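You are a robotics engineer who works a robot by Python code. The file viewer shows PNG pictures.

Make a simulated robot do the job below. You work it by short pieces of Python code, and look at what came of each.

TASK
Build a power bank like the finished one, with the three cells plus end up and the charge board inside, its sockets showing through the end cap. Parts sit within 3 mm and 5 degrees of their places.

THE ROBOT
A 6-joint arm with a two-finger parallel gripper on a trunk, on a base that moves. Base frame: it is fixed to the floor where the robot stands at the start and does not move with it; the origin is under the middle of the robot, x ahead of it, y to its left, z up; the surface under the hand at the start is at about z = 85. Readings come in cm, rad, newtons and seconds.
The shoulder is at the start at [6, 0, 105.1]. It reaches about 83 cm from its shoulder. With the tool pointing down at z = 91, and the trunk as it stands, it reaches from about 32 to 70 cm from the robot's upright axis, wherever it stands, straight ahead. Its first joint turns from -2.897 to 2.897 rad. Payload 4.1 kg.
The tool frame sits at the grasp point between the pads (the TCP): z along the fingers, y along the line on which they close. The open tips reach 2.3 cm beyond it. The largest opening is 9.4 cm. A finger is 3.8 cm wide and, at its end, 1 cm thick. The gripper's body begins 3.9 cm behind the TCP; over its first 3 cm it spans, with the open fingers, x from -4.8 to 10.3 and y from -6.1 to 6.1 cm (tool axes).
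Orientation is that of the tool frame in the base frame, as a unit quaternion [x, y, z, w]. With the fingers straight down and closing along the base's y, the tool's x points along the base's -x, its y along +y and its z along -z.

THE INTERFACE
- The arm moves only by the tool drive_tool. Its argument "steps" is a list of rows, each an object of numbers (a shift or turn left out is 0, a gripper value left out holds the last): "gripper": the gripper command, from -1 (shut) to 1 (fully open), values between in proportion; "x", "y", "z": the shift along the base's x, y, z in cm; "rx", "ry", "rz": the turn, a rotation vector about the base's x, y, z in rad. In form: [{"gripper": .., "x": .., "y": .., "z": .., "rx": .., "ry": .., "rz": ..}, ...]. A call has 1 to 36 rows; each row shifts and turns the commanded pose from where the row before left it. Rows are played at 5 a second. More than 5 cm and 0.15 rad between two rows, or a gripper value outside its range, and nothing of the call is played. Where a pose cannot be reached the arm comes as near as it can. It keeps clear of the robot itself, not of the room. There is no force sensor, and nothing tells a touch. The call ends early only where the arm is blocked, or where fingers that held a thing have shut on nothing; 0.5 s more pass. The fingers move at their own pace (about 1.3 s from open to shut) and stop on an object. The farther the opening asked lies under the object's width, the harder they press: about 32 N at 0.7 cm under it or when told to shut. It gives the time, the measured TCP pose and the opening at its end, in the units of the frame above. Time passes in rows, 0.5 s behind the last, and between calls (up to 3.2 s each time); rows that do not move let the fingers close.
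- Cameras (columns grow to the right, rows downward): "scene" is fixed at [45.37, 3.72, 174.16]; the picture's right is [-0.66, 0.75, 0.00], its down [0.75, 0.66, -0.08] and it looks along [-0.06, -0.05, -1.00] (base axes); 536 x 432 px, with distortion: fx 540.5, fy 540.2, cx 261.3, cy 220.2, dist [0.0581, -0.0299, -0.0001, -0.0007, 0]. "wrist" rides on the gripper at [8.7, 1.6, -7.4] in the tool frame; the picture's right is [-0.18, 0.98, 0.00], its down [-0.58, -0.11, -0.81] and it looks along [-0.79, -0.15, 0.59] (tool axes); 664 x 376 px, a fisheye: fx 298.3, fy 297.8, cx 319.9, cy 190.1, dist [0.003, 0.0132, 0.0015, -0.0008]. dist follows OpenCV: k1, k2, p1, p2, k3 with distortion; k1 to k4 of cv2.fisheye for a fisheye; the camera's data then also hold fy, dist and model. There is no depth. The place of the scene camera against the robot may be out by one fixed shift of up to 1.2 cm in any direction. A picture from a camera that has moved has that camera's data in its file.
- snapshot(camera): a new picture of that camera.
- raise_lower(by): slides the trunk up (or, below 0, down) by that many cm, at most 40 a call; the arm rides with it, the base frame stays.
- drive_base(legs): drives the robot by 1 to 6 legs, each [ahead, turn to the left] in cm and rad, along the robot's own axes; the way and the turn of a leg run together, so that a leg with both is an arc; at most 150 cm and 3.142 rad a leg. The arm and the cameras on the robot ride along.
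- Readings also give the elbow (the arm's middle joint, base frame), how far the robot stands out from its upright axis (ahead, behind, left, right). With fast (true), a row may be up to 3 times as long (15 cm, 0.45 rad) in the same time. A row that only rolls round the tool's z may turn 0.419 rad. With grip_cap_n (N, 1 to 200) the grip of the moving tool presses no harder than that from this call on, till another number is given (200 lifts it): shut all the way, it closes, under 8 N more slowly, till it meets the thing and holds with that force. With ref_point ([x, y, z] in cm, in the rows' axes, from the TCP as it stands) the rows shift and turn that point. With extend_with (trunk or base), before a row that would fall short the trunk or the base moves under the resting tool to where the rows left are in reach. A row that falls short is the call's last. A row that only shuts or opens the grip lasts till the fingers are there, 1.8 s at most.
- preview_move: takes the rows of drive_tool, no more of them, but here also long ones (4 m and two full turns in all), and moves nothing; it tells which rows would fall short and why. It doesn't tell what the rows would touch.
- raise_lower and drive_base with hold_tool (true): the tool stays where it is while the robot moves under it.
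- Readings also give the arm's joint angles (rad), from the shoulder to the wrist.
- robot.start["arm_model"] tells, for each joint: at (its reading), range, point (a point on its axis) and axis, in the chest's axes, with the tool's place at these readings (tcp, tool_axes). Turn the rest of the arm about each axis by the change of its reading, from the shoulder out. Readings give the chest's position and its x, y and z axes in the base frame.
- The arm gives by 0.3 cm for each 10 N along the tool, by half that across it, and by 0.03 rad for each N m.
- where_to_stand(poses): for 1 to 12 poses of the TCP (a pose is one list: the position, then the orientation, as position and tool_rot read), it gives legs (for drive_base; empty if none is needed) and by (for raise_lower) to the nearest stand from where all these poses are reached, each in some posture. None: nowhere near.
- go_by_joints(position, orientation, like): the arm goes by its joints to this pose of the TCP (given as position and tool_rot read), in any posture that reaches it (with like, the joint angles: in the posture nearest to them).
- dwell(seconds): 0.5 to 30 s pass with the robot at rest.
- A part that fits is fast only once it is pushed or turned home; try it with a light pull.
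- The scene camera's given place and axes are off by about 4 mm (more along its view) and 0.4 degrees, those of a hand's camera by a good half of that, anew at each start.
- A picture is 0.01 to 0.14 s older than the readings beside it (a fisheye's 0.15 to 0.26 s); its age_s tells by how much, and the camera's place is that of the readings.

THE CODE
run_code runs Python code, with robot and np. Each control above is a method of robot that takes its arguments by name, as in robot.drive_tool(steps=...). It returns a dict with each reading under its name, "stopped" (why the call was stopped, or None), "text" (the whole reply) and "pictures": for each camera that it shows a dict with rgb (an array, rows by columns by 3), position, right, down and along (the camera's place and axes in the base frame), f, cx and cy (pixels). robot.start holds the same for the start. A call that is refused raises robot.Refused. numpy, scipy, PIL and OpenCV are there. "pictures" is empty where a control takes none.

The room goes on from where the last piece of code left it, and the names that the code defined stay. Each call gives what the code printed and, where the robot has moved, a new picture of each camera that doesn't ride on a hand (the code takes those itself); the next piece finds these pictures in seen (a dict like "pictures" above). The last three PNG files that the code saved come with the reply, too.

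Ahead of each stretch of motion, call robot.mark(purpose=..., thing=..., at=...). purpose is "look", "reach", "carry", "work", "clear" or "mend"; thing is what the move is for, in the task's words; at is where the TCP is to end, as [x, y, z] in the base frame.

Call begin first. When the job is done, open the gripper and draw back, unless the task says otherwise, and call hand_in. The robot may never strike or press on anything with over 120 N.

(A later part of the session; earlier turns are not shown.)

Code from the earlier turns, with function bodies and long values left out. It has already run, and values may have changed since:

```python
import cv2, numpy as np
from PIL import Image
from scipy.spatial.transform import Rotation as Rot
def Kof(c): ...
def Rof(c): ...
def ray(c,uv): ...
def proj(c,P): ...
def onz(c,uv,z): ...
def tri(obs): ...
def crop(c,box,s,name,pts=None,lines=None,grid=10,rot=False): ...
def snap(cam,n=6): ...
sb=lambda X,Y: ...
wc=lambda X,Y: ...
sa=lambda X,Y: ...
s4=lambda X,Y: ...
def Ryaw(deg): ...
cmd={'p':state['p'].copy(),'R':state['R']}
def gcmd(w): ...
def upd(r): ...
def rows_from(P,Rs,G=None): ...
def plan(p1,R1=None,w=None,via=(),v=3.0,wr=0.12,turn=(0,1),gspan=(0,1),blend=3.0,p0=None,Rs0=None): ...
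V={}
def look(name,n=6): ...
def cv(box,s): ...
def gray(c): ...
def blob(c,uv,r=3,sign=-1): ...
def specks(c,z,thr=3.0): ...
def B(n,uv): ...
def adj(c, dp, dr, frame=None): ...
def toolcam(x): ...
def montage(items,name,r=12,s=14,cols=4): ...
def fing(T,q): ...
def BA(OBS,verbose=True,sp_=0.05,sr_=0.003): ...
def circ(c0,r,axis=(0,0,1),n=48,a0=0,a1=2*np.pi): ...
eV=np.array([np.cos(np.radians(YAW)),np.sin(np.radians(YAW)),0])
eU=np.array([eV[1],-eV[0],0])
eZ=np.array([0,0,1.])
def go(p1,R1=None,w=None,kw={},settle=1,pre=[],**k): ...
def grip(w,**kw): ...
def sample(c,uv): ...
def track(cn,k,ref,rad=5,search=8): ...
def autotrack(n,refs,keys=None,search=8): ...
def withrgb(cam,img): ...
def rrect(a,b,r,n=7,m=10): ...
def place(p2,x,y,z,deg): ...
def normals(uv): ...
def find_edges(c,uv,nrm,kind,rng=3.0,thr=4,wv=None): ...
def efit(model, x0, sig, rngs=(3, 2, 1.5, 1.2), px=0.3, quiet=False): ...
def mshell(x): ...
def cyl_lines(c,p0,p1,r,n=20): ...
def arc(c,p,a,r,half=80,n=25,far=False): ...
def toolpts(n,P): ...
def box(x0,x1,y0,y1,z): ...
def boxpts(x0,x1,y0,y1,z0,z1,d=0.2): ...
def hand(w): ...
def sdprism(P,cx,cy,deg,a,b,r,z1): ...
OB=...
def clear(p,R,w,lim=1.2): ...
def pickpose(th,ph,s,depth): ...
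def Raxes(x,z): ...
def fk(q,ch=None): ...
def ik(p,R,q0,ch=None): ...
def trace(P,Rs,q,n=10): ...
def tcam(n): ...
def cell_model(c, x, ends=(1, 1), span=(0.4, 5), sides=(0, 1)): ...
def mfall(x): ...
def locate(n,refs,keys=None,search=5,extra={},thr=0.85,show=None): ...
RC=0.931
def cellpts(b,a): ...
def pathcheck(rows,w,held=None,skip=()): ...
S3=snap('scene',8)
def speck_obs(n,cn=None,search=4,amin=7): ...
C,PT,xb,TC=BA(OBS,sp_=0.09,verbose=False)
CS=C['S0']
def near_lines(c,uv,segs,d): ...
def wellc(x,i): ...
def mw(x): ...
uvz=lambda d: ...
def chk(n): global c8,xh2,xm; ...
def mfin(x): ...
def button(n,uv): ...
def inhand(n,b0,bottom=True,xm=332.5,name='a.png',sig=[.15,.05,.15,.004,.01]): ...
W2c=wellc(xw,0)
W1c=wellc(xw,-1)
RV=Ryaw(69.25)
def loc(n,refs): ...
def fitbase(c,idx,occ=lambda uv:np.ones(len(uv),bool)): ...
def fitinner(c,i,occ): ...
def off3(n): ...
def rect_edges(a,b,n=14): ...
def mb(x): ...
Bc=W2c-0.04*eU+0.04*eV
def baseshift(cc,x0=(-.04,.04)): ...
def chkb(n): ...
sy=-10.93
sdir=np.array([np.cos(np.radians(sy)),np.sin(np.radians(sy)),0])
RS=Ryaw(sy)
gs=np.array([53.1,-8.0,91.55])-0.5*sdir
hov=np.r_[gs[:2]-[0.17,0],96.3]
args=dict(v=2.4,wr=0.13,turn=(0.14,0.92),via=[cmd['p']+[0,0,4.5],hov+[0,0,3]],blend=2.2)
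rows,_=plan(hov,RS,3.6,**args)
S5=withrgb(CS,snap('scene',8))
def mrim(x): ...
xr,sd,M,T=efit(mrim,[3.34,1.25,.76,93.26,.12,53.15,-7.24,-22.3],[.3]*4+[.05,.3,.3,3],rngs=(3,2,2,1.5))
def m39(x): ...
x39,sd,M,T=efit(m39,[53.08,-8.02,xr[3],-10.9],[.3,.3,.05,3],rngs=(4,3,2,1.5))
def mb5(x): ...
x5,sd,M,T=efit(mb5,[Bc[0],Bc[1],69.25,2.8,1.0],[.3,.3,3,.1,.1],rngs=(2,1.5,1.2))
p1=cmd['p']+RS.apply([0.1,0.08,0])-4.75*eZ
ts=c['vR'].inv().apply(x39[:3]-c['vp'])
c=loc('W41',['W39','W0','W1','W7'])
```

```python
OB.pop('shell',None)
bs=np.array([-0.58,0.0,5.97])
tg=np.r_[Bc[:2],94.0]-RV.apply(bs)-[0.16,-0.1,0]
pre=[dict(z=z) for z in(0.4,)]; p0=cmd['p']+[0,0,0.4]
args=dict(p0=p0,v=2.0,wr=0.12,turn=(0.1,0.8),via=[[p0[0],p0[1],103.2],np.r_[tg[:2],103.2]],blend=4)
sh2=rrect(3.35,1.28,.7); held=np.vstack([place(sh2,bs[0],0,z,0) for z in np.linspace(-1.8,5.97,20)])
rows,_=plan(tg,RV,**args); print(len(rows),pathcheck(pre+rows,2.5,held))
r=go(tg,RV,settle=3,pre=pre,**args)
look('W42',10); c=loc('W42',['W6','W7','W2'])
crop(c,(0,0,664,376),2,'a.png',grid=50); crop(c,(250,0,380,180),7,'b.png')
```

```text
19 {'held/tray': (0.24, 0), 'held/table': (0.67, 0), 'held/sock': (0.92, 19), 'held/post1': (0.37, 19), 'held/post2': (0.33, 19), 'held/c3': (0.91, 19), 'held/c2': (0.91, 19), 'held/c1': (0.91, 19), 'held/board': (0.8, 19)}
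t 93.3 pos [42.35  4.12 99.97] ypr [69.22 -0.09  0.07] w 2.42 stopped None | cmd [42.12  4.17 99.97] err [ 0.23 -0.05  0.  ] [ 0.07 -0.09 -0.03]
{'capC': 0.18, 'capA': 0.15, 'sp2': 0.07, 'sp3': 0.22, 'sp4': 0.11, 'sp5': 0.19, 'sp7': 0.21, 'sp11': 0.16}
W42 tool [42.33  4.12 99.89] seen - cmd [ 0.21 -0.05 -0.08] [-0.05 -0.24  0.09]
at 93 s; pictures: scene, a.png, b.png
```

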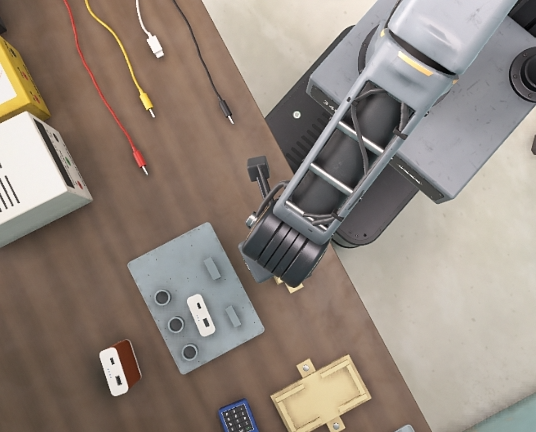

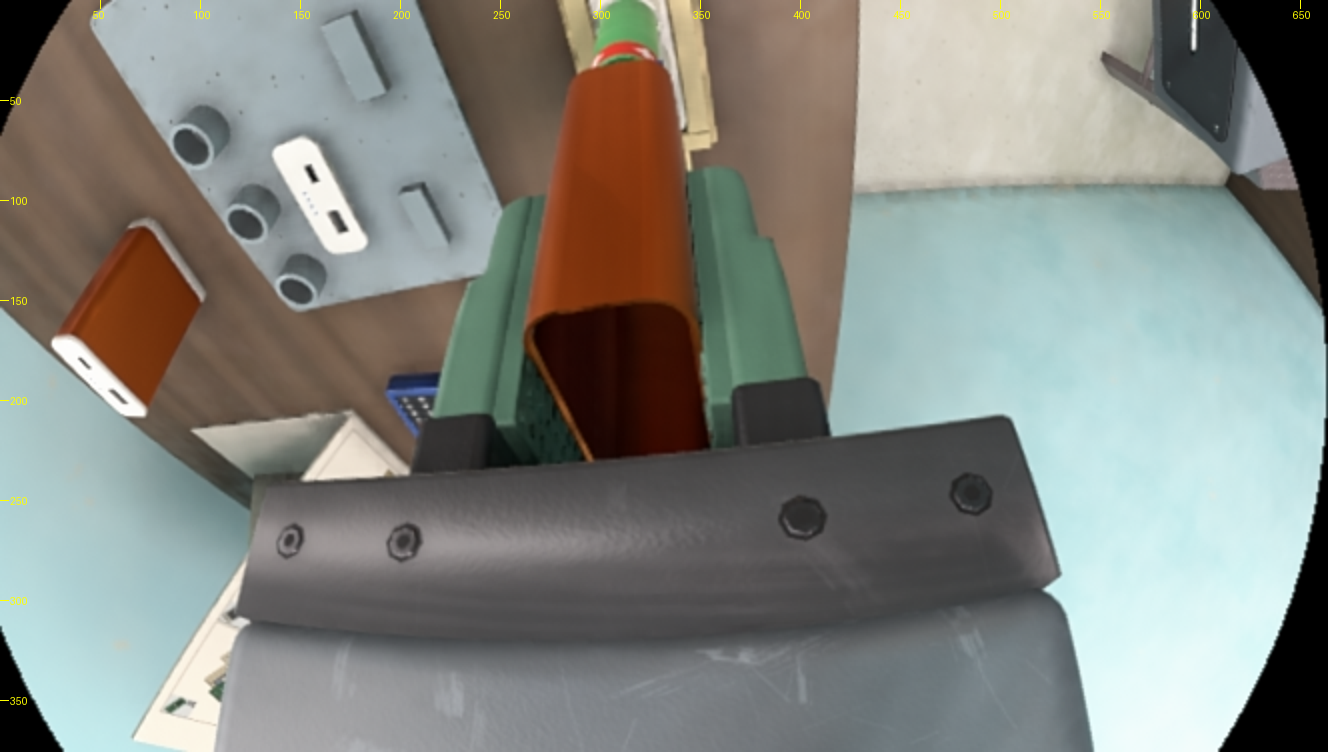

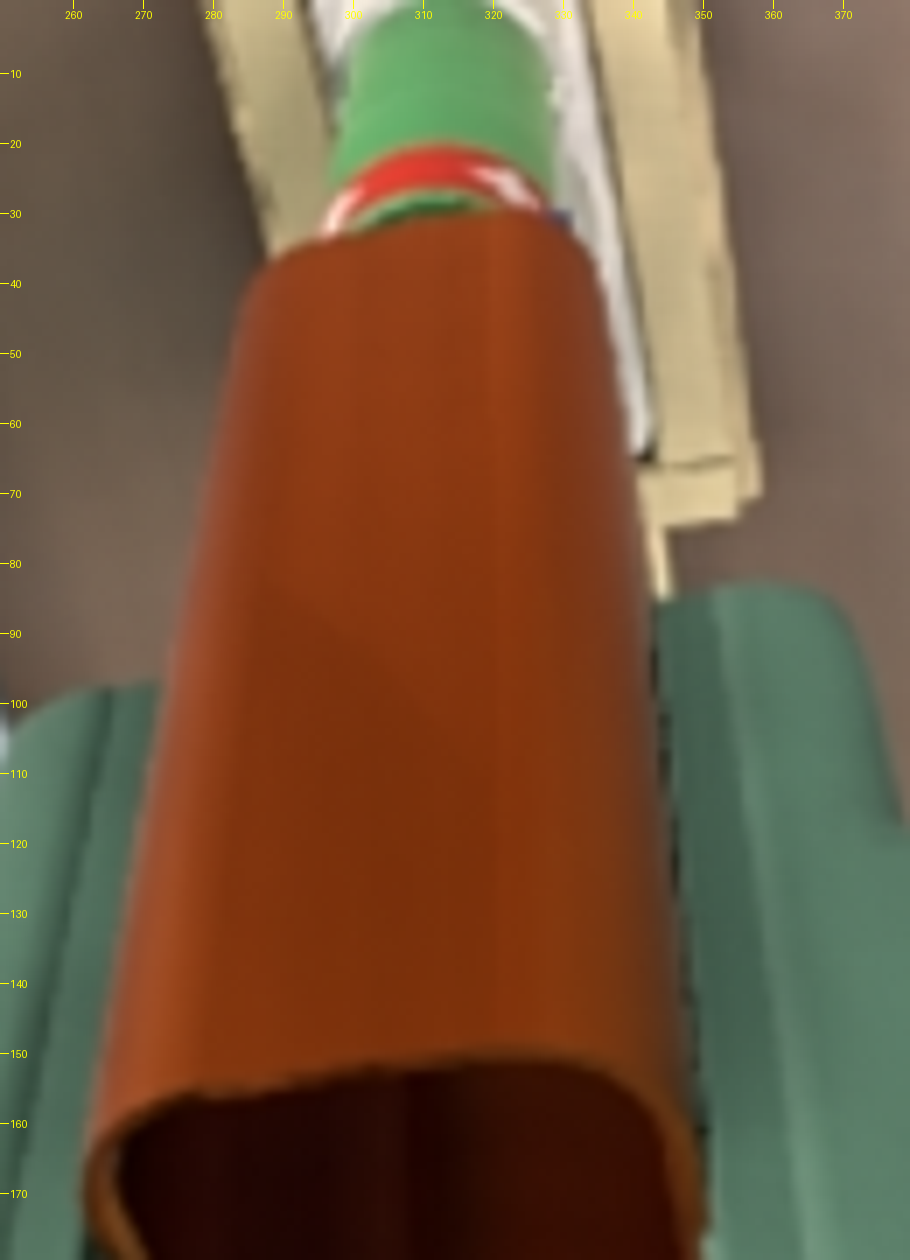

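```python
ztray=PT['sp2'][2]
def facing(cc,P2,x,y,z,deg,sgn=1,lim=0.15):
    P=place(P2,x,y,z,deg); t=np.roll(P,-1,0)-np.roll(P,1,0); n=np.c_[t[:,1],-t[:,0]]; n/=np.linalg.norm(n,axis=1)[:,None]
    d=cc['position'][:2]-P[:,:2]; d/=np.linalg.norm(d,axis=1)[:,None]; return P,sgn*(n*d).sum(1)>lim
def mbot(x):
    M=[]
    for n in('W7','W8','W12','W13','W14','W40'):
        cc=C[n]; P,mk=facing(cc,rrect(*x[:3]),x[3],x[4],ztray,x[5]); M.append(dict(c=cc,uv=proj(cc,P),kind='edge',mask=lambda uv,mk=mk:mk))
    return M
xo,sd,M,T=efit(mbot,[3.35,1.28,.7,53.08,-8.0,-11.3],[.2,.2,.2,.3,.3,3],rngs=(3,2,1.5,1.2)); print(xo.round(3).tolist(),sd)
c=C['W40']; print('bottom centre in tool before grip',c['vR'].inv().apply(np.r_[xo[3:5],ztray]-c['vp']).round(3).tolist())
for n in('W40','W41','W42'):
    ct=tcam(n)
    def mh(x):
        P,mk=facing(ct,rrect(*xo[:3],n=14),x[0],x[1],5.965+0.0036*3.3,x[2]); return [dict(c=ct,uv=proj(ct,P),kind='edge',mask=lambda uv:mk&(uv[:,1]<45))]
    xq,sd,M,T=efit(mh,[-.58,0,0],[.2,.2,.05],rngs=(3,2,1.5,1.2)); print(n,xq.round(3).tolist())
bs=np.array([xq[0],xq[1],5.965]); c=C['W42']
bw=c['vR'].apply(bs)+c['vp']; print('shell bottom - well2 centre',uvz(bw-W2c),'z',bw[2],'dir',uvz(c['vR'].apply([-1,0,0])),'axis',uvz(c['vR'].apply([0.0036,0,-1])))
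crop(c,(270,0,360,80),13,'a.png',lines=[M[0]['uv'],proj(c,place(np.array([[2.8,1],[-2.8,1],[-2.8,-1],[2.8,-1]]),x5[0],x5[1],93.15,x5[2])),arc(c,np.r_[(W1c-.04*eU)[:2],86.63+5.361],eZ,RC)])
```

```text
n/med [(52, 0.13), (51, 0.13), (52, 0.11), (52, 0.09), (52, 0.11), (19, 0.2)]
[3.304, 1.243, 0.709, 53.098, -7.955, -11.065] [0.02 0.   0.02 0.02 0.   0.08]
bottom centre in tool before grip [-0.627, -0.062, 5.998]
n/med [(32, 0.12)]
W40 [-0.601, -0.078, -0.004]
n/med [(32, 0.11)]
W41 [-0.601, 0.013, -0.002]
n/med [(25, 0.19)]
W42 [-0.591, 0.01, -0.002]
shell bottom - well2 centre [0.001, 0.122, 5.639] z 93.92167921797324 dir [0.002, 1.0, 0.001] axis [-0.004, -0.004, 1.0]
at 93 s; pictures: a.png
```

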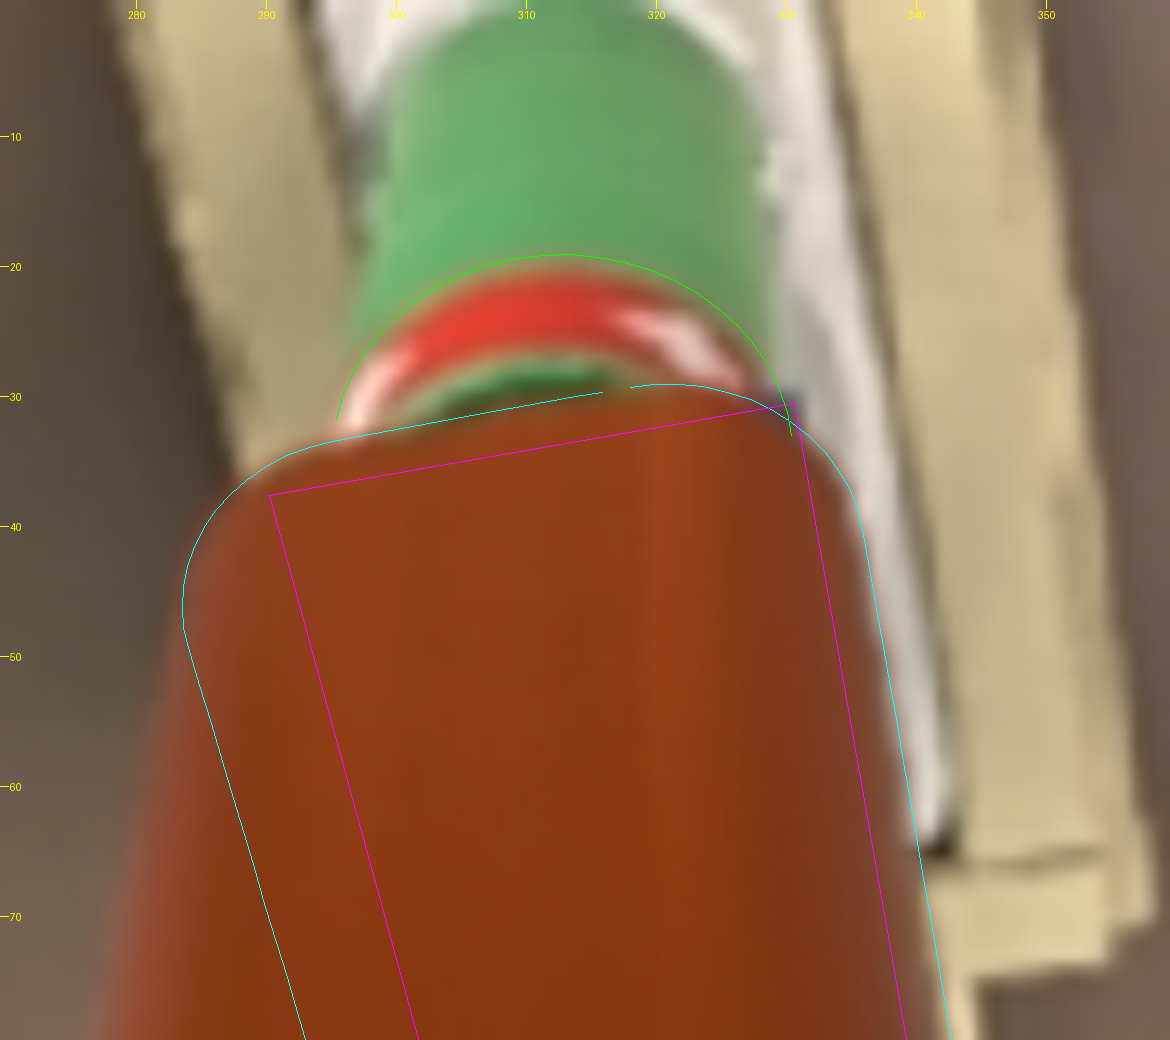

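```python
bs=np.array([-0.62,0.01,5.965])
p1=cmd['p']-0.045*eU-0.08*eV
r=go(p1-1.3*eZ,via=[p1-0.2*eZ],blend=0.1,v=0.35,settle=2)
def chks(n):
    look(n,8); c=loc(n,['W6','W7','W2']); ct=tcam(n)
    def mh(x):
        P,mk=facing(ct,rrect(*xo[:3],n=14),x[0],x[1],5.977,x[2]); return [dict(c=ct,uv=proj(ct,P),kind='edge',mask=lambda uv:mk&(uv[:,1]<45))]
    xq,sd,M,T=efit(mh,[-.595,0.01,0],[.2,.2,.05],rngs=(3,2,1.5,1.2)); print('in hand',xq.round(3).tolist())
    bw=c['vR'].apply(bs)+c['vp']; print('shell bottom - well2 centre',uvz(bw-W2c),'z',bw[2].round(2),'dir',uvz(c['vR'].apply([-1,0,0])),'axis',uvz(c['vR'].apply([0.0036,0,-1])))
    crop(c,(250,0,380,180),7,'a.png',lines=[M[0]['uv']]); return bw
bw=chks('W43')
```

```text
t 95.0 pos [42.02  4.03 98.7 ] ypr [69.22 -0.09  0.07] w 2.42 stopped None | cmd [42.05  4.11 98.67] err [-0.03 -0.08  0.03] [ 0.07 -0.09 -0.03]
{'capC': 0.1, 'capA': 0.09, 'sp2': 0.04, 'sp3': 0.01, 'sp4': 0.1, 'sp5': 0.07, 'sp7': 0.26, 'sp11': 0.07, 'sp13': 0.13}
W43 tool [42.18  4.05 98.7 ] seen - cmd [ 0.13 -0.06  0.03] [-0.02 -0.26  0.13]
n/med [(31, 0.09)]
in hand [-0.598, 0.005, 0.001]
shell bottom - well2 centre [-0.108, 0.037, 4.45] z 92.73 dir [0.001, 1.0, 0.001] axis [-0.004, -0.005, 1.0]
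at 95 s; pictures: scene, a.png
```

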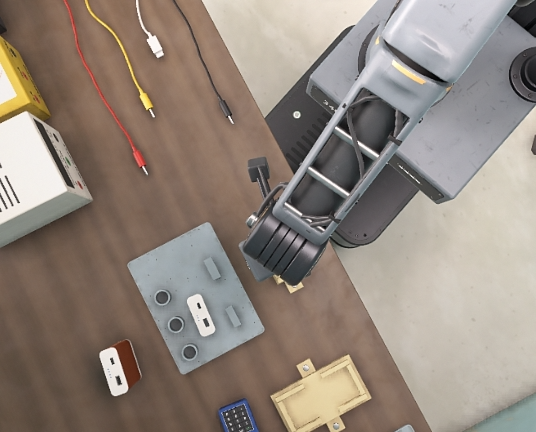

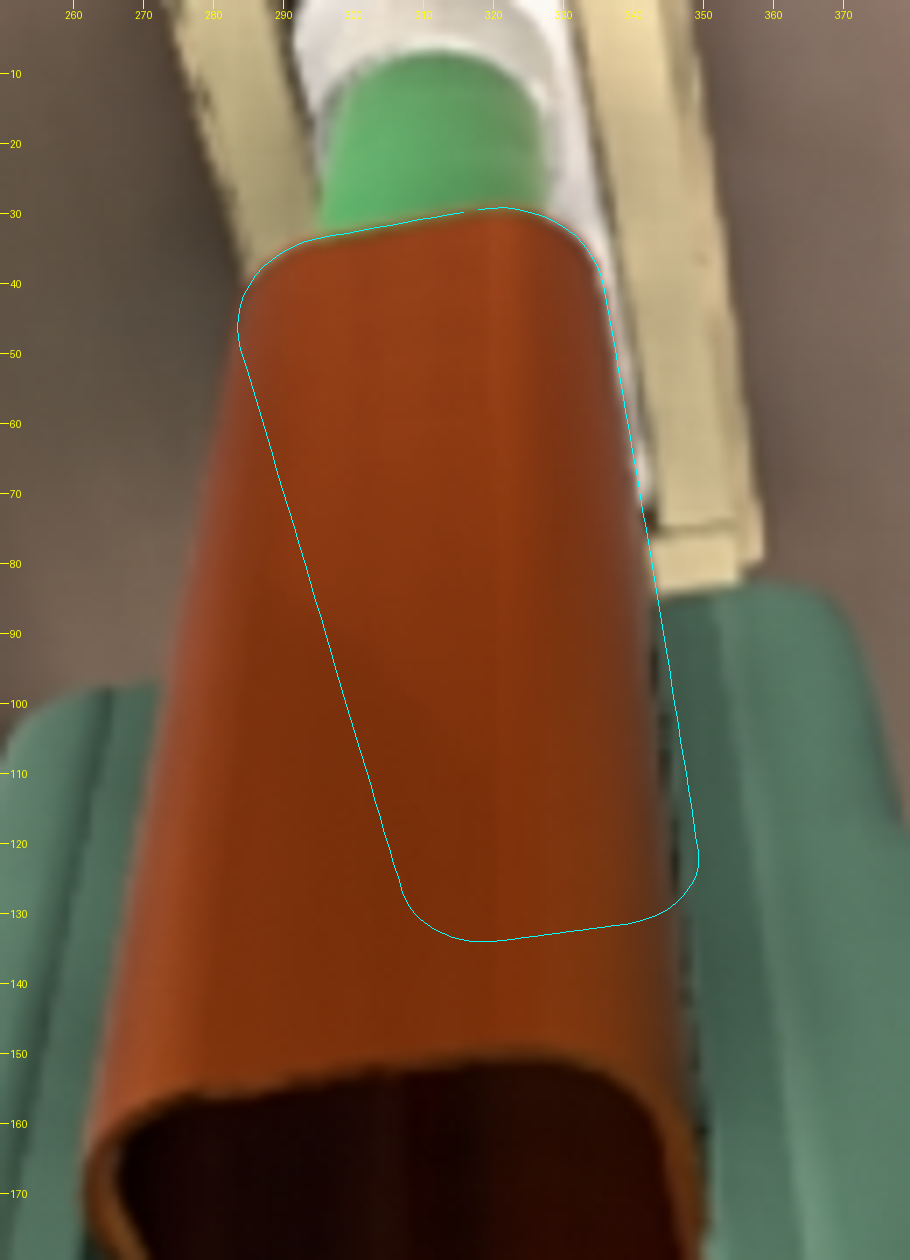

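```python
Rn=Rot.from_rotvec(0.003*eV-0.004*eU)*cmd['R']
p1=cmd['p']+(0.06+0.018)*eU+0.024*eV
r=go(p1-4.05*eZ,Rn,via=[p1-0.8*eZ],blend=0.3,v=0.9,settle=3)
bw=chks('W44')
def baseshift2(cc):
    m=fitinner(cc,-1,lambda uv:np.ones(len(uv),bool))
    x,sd,M,T=efit(lambda x:[dict(m([x[0],x[1],.935,1.67,1.07])[1],mask=lambda uv:uv[:,1]<28)],[-.035,.045],[.2,.2],rngs=(2,1.5,1.2)); print('base',x.round(3).tolist()); return M
M=baseshift2(C['W44']); crop(C['W44'],(275,0,350,50),16,'b.png',lines=[M[0]['uv'],arc(C['W44'],W1c-.035*eU+.045*eV,eZ,1.07)])
```

```text
t 97.1 pos [42.13  4.11 94.56] ypr [69.22 -0.09  0.07] w 2.42 stopped None | cmd [42.13  4.1  94.62] err [-0.    0.01 -0.06] [ 0.22 -0.34 -0.03]
{'capC': 0.09, 'capA': 0.38, 'sp2': 0.15, 'sp3': 0.11, 'sp4': 0.23, 'sp5': 0.22, 'sp7': 0.21, 'sp11': 0.06, 'sp12': 0.13, 'sp13': 0.1, 'sp14': 0.16}
W44 tool [42.29  4.23 94.5 ] seen - cmd [ 0.16  0.12 -0.12] [-0.09 -0.53  0.02]
n/med [(26, 0.13)]
in hand [-0.599, 0.003, -0.001]
shell bottom - well2 centre [-0.06, 0.219, 0.248] z 88.53 dir [0.003, 1.0, -0.002] axis [-0.006, -0.001, 1.0]
n/med [(20, 0.08)]
base [-0.03, 0.049]
at 97 s; pictures: scene, a.png, b.png
```

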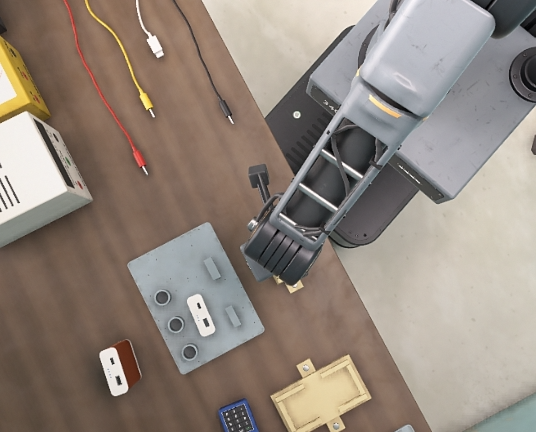

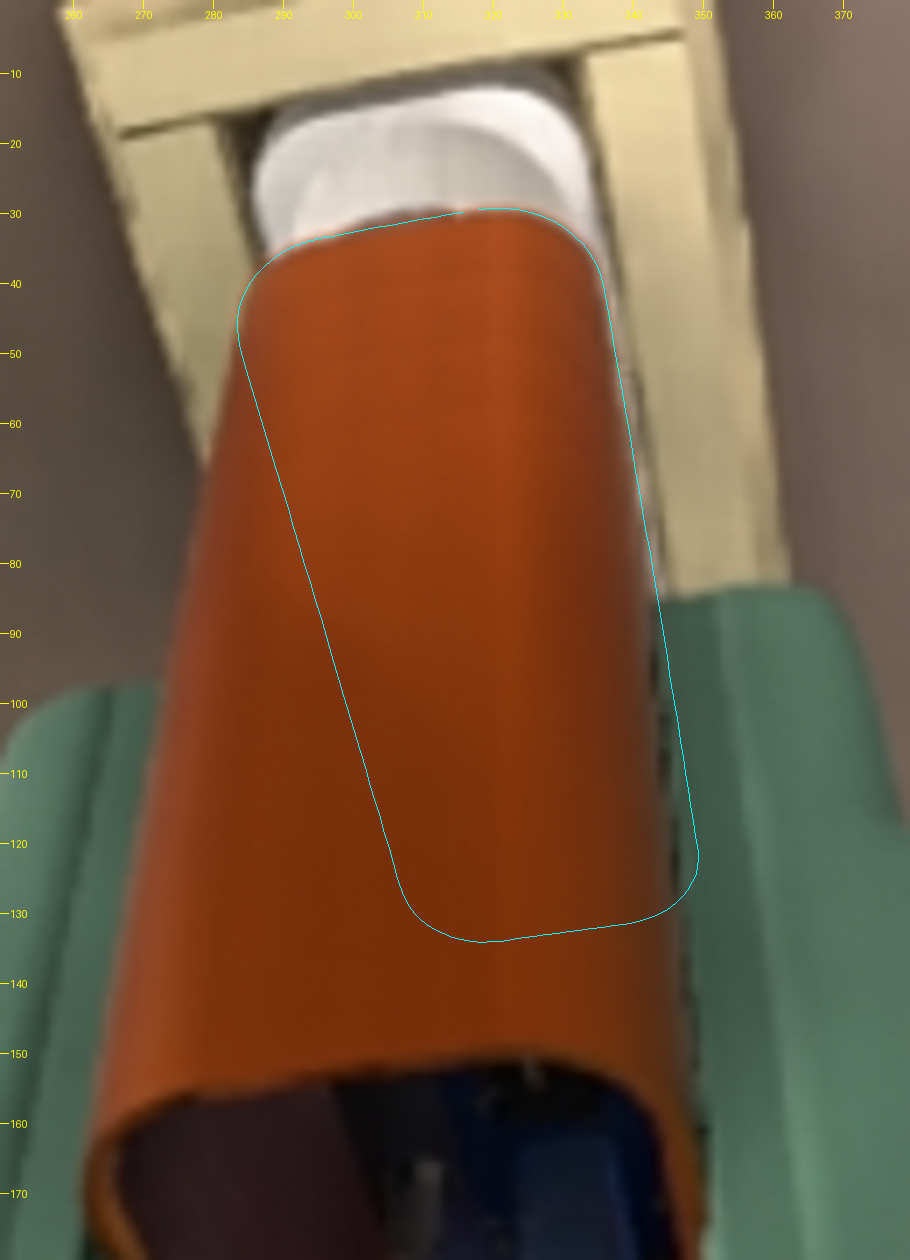

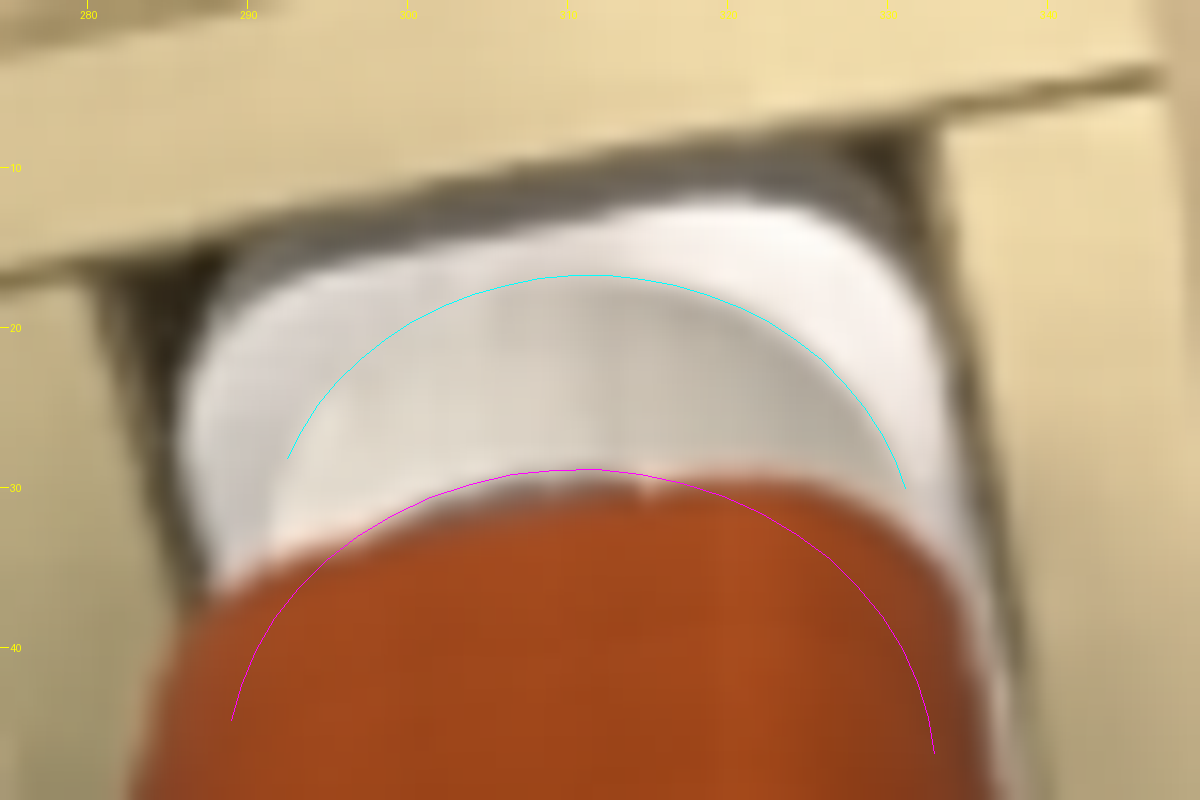

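```python
r=go(cmd['p']+0.03*eU-0.18*eV-0.04*eZ,settle=4)
bw=chks('W45'); e=bw-W2c-(-0.032*eU+0.047*eV); e[2]=0; print(uvz(e))
if np.linalg.norm(e)<0.07:
    p1=cmd['p']-e
    r=go(p1-1.3*eZ,via=[p1-0.12*eZ],blend=0.05,v=0.35,settle=3)
    bw=chks('W46'); M=baseshift2(C['W46'])
```

```text
t 98.2 pos [42.15  4.03 94.56] ypr [69.22 -0.09  0.07] w 2.42 stopped None | cmd [42.1   3.92 94.58] err [ 0.05  0.11 -0.02] [ 0.22 -0.34 -0.03]
{'capC': 0.19, 'capA': 0.12, 'sp2': 0.06, 'sp3': 0.04, 'sp4': 0.23, 'sp5': 0.16, 'sp7': 0.1, 'sp13': 0.18, 'sp14': 0.15}
W45 tool [42.25  3.96 94.5 ] seen - cmd [ 0.15  0.04 -0.08] [ 0.07 -0.6   0.15]
n/med [(32, 0.08)]
in hand [-0.599, 0.008, 0.0]
shell bottom - well2 centre [-0.004, -0.027, 0.251] z 88.53 dir [0.001, 1.0, 0.001] axis [-0.006, -0.004, 1.0]
[0.028, -0.074, 0.0]
at 98 s; pictures: scene, a.png
```

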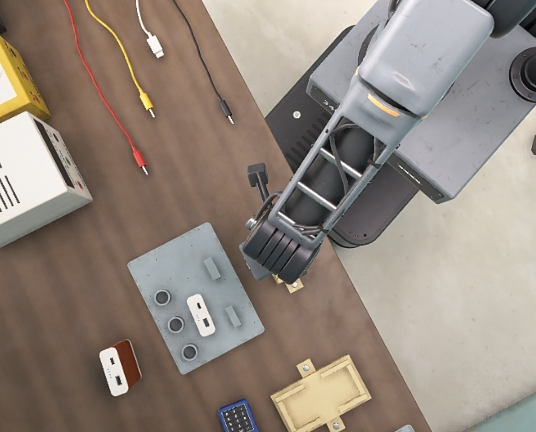

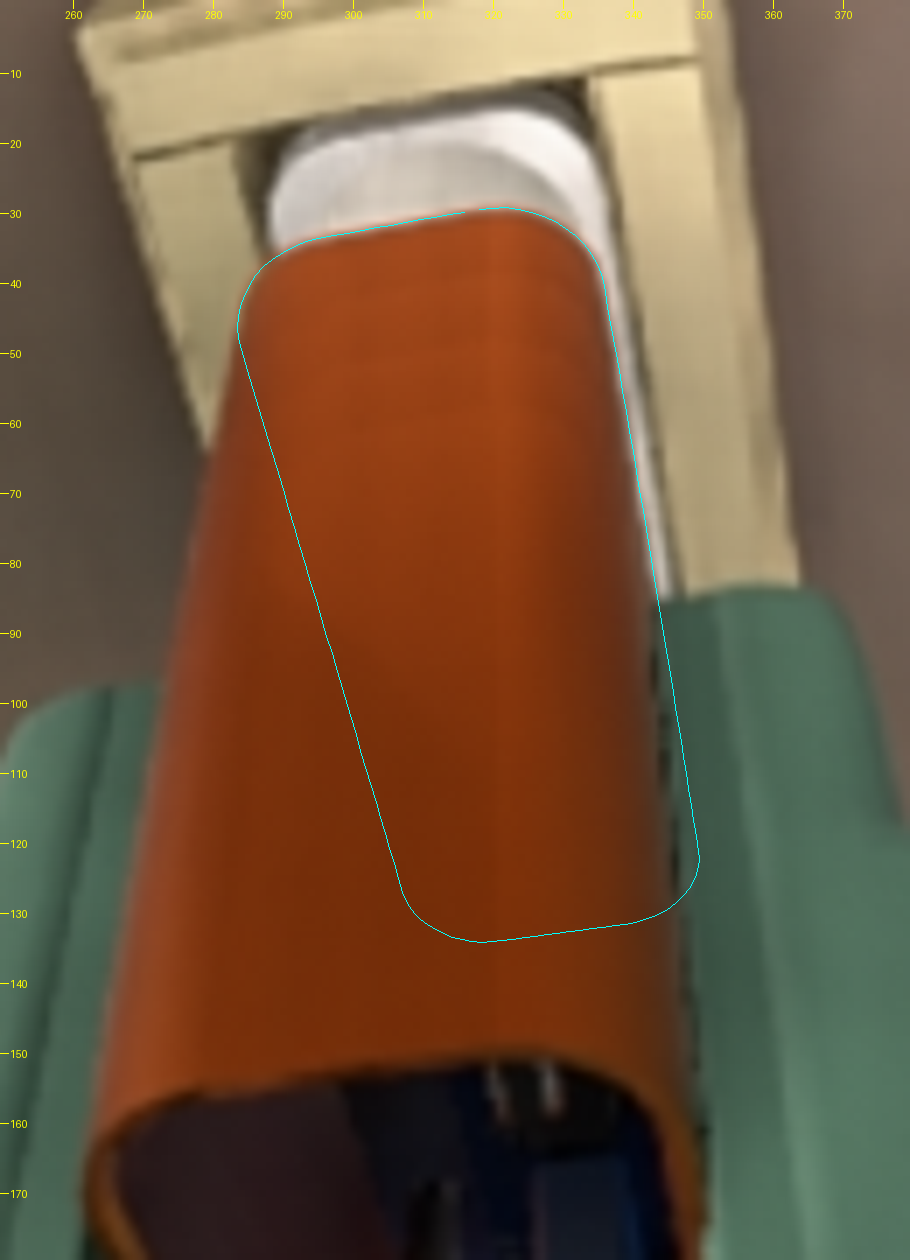

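```python
p1=cmd['p']-0.02*eU+0.045*eV
r=go(p1-1.35*eZ,via=[p1-0.12*eZ],blend=0.05,v=0.33,settle=3)
bw=chks('W46'); M=baseshift2(C['W46'])
# nest pocket from earlier views
def mnest(x):
    M=[]
    for n in('S0','W28','W29','W30','W44','W45','W46'):
        cc=C[n]
        for j,E in enumerate(rect_edges(x[4],x[5])):
            if n!='S0' and j==0: continue
            P=place(E,x[0],x[1],x[2],x[3]); mk=np.ones(len(P),bool) if n=='S0' else (E[:,0]<-2.4)
            M.append(dict(c=cc,uv=proj(cc,P),kind=1 if True else -1,wv=[1,0,-1],mask=lambda uv,mk=mk:mk))
    ctr=None
    for m in M:
        o=proj(m['c'],x[:3])[0]; m['kind']=1 if (normals(m['uv'])*(m['uv']-o)).sum()>0 else -1
    return M
xn,sd,M,T=efit(mnest,[W2c[0],W2c[1],86.7,69.3,3.42,1.34],[.3,.3,.5,3,.2,.2],rngs=(3,2,1.5,1.2),quiet=True); print('pocket',xn.round(3).tolist(),uvz(xn[:3]-W2c),sd)
crop(C['W46'],(270,5,360,70),13,'b.png',lines=[m['uv'] for m in M[-3:]])
```

```text
t 100.3 pos [42.13  4.01 93.17] ypr [69.22 -0.09  0.07] w 2.42 stopped None | cmd [42.09  3.97 93.23] err [ 0.04  0.04 -0.06] [ 0.22 -0.34 -0.03]
{'capC': 0.02, 'capA': 0.37, 'sp2': 0.1, 'sp3': 0.07, 'sp4': 0.08, 'sp5': 0.11, 'sp7': 0.25, 'sp11': 0.32, 'sp13': 0.21, 'sp14': 0.25}
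W46 tool [42.21  3.93 93.21] seen - cmd [ 0.12 -0.04 -0.02] [ 0.07 -0.49  0.15]
n/med [(30, 0.12)]
in hand [-0.597, 0.004, -0.0]
shell bottom - well2 centre [-0.039, -0.068, -1.034] z 87.25 dir [0.001, 1.0, 0.0] axis [-0.005, -0.004, 1.0]
n/med [(0, None)]
base [-0.035, 0.045]
pocket [42.521, 4.537, 86.385, 68.981, 3.388, 1.321] [0.018, -0.016, -1.898] [0.01 0.01 0.03 0.13 0.01 0.  ]
at 100 s; pictures: scene, a.png, b.png
```

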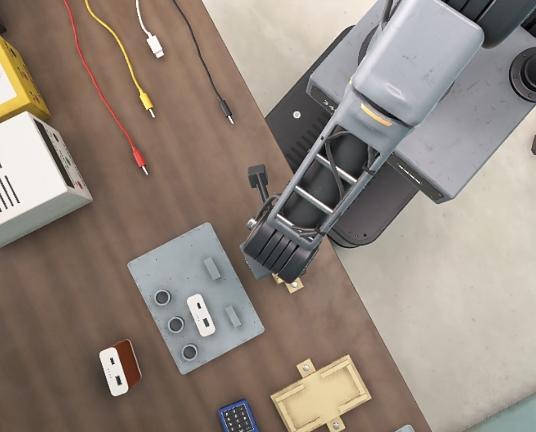

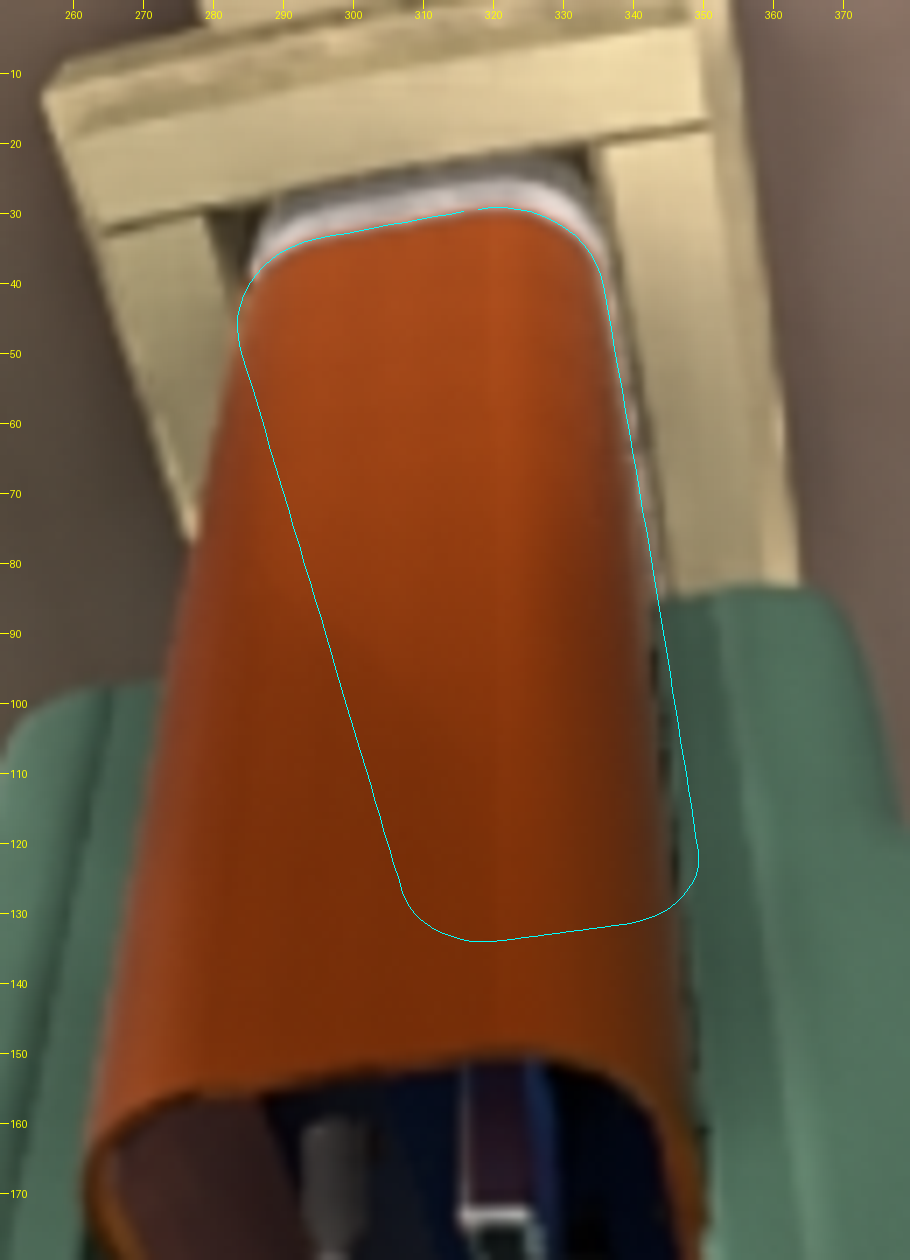

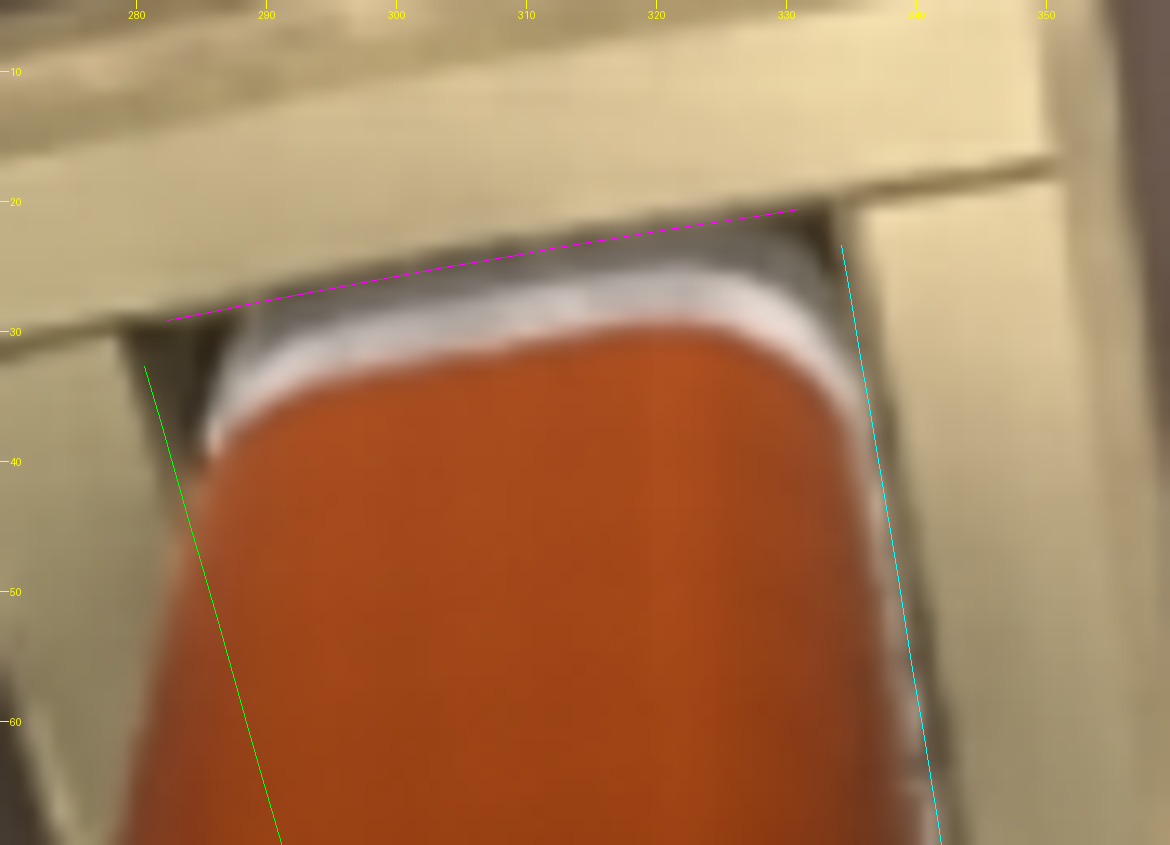

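```python
p1=cmd['p']+0.03*eU+0.07*eV
robot.mark(purpose='work',thing='shell',at=[float(x) for x in p1-0.65*eZ])
r=go(p1-1.25*eZ,via=[p1-0.15*eZ],blend=0.05,v=0.3,settle=2)
bw=chks('W47')
crop(C['W47'],(270,5,360,70),13,'b.png')
crop(C['W27'],(110,0,230,140),8,'c.png')
```

```text
t 102.2 pos [42.15  3.98 92.49] ypr [69.22 -0.16 -0.03] w 2.42 stopped None | cmd [42.15  4.03 91.98] err [ 0.   -0.05  0.51] [ 0.13 -0.4  -0.03]
{'capC': 0.21, 'capA': 0.47, 'sp2': 0.17, 'sp3': 0.15, 'sp4': 0.11, 'sp5': 0.24, 'sp7': 0.1, 'sp11': 0.29, 'sp13': 0.13}
W47 tool [42.25  4.07 92.56] seen - cmd [0.1  0.04 0.58] [ 0.01 -0.59  0.1 ]
n/med [(32, 0.11)]
in hand [-0.612, 0.023, 0.003]
shell bottom - well2 centre [-0.042, 0.066, -1.687] z 86.6 dir [0.002, 1.0, -0.0] axis [-0.007, -0.003, 1.0]
at 102 s; pictures: scene, a.png, b.png, c.png
```

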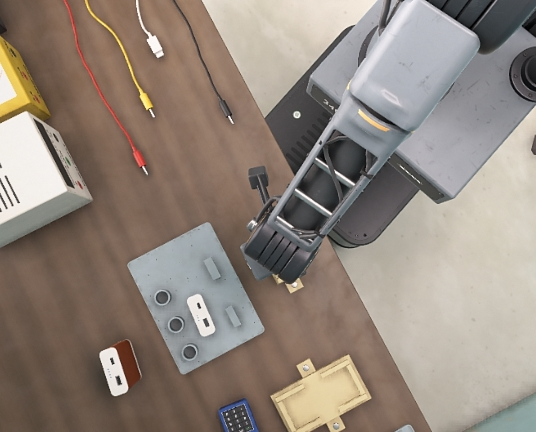

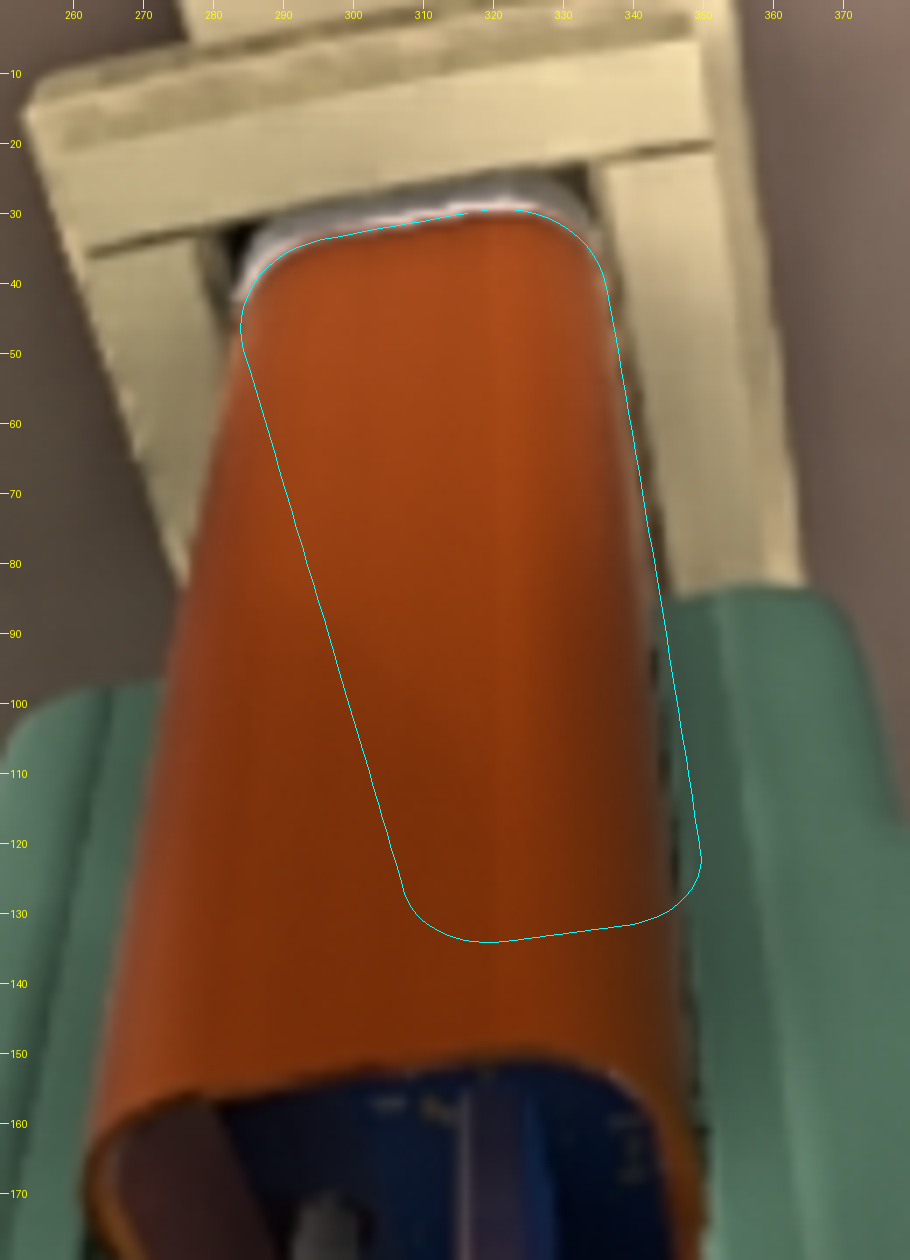

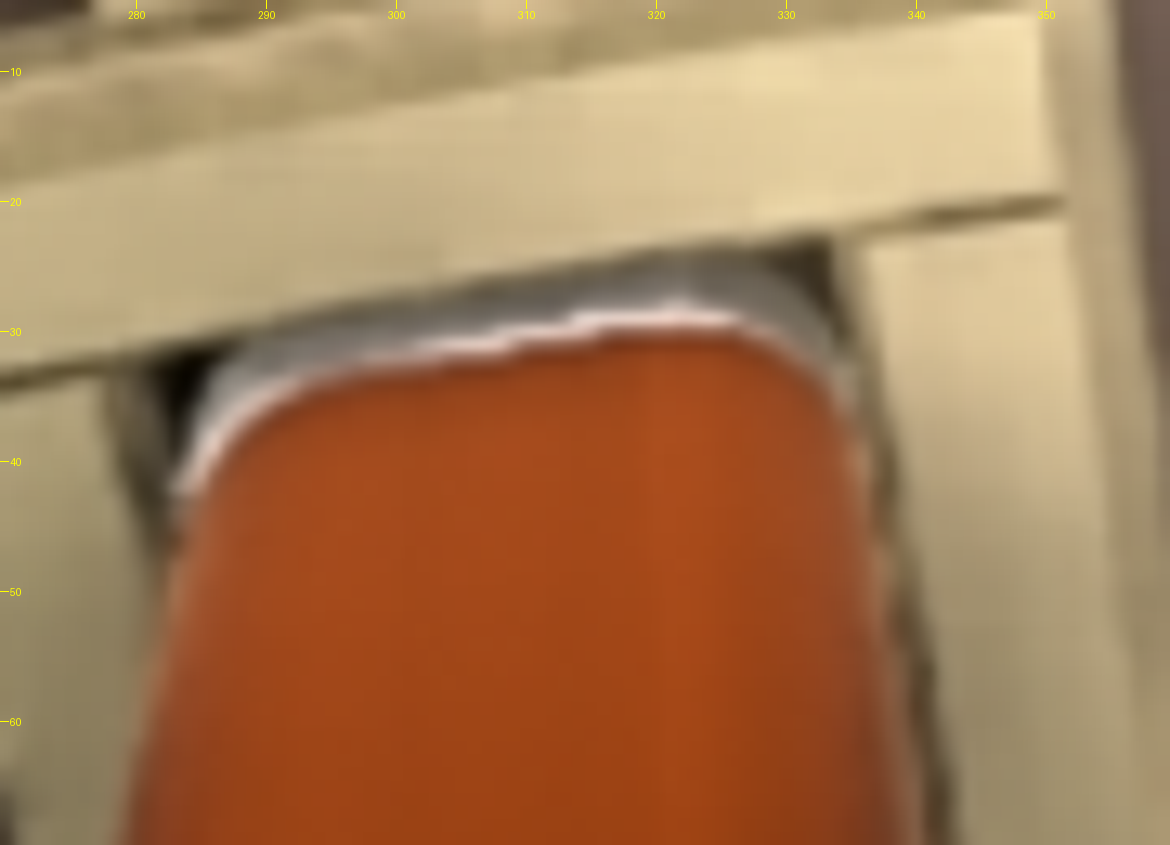

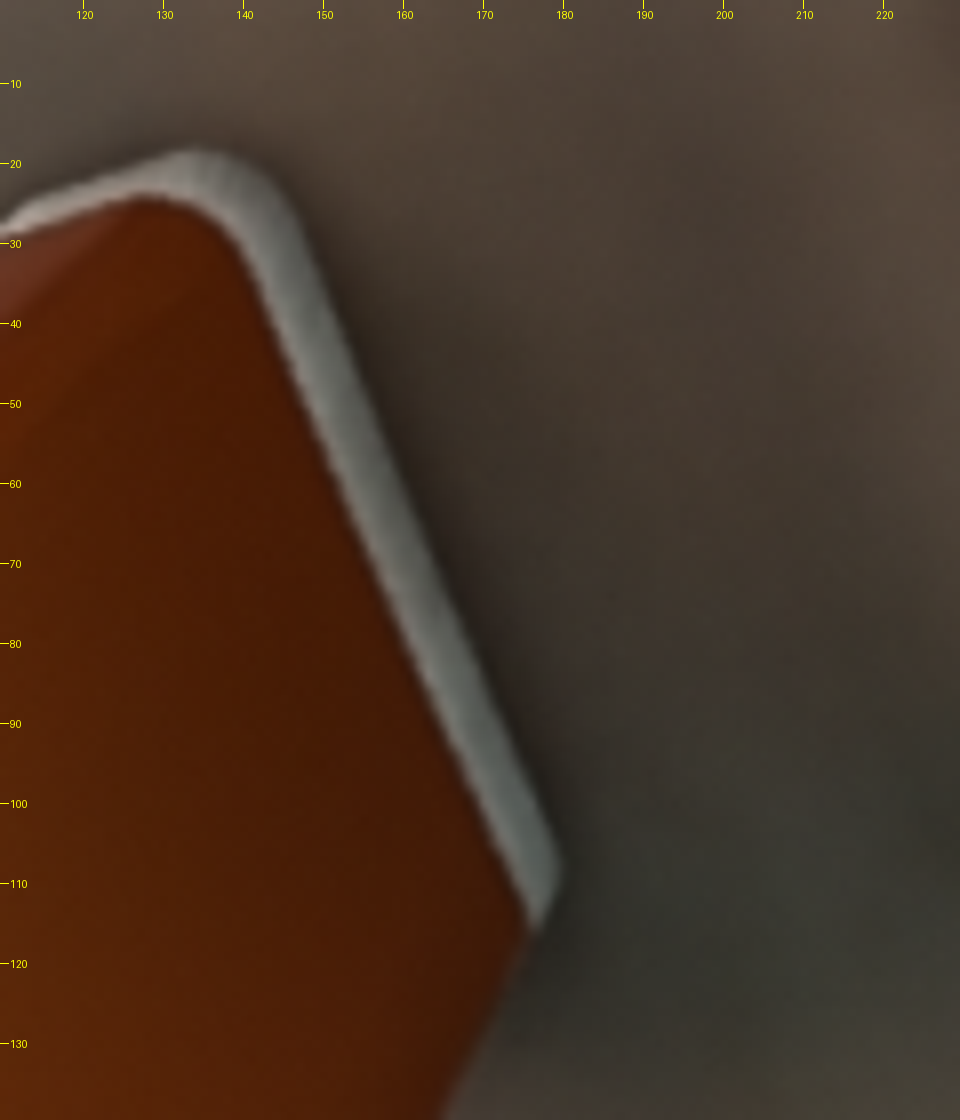

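```python
robot.mark(purpose='work',thing='shell',at=[float(x) for x in cmd['p']+0.85*eZ])
r=go(cmd['p']+0.88*eZ,v=0.35,settle=3)
bw=chks('W48')
def side(ns,box,s,name,gam=0.75):
    ims=[]
    for n in ns:
        c2=dict(V[n]); c2['rgb']=255*(c2['rgb']/255)**gam; crop(c2,box,s,'t.jpg'); ims.append(np.array(Image.open('t.jpg')))
    Image.fromarray(np.hstack(ims)).save(name)
side(['W47','W48'],(255,0,365,235),5,'b.png')
```

```text
t 103.9 pos [42.29  4.1  92.86] ypr [69.22 -0.09  0.07] w 2.42 stopped None | cmd [42.15  4.03 92.86] err [0.14 0.07 0.  ] [ 0.22 -0.34 -0.03]
{'capC': 0.1, 'capA': 0.42, 'sp2': 0.17, 'sp3': 0.27, 'sp4': 0.05, 'sp5': 0.25, 'sp7': 0.16, 'sp11': 0.15, 'sp13': 0.11}
W48 tool [42.27  4.03 92.82] seen - cmd [ 0.12  0.01 -0.04] [ 0.06 -0.45  0.18]
n/med [(30, 0.13)]
in hand [-0.598, 0.007, -0.001]
shell bottom - well2 centre [-0.027, 0.044, -1.431] z 86.85 dir [0.0, 1.0, -0.0] axis [-0.004, -0.003, 1.0]
at 104 s; pictures: scene, a.png, b.png
```

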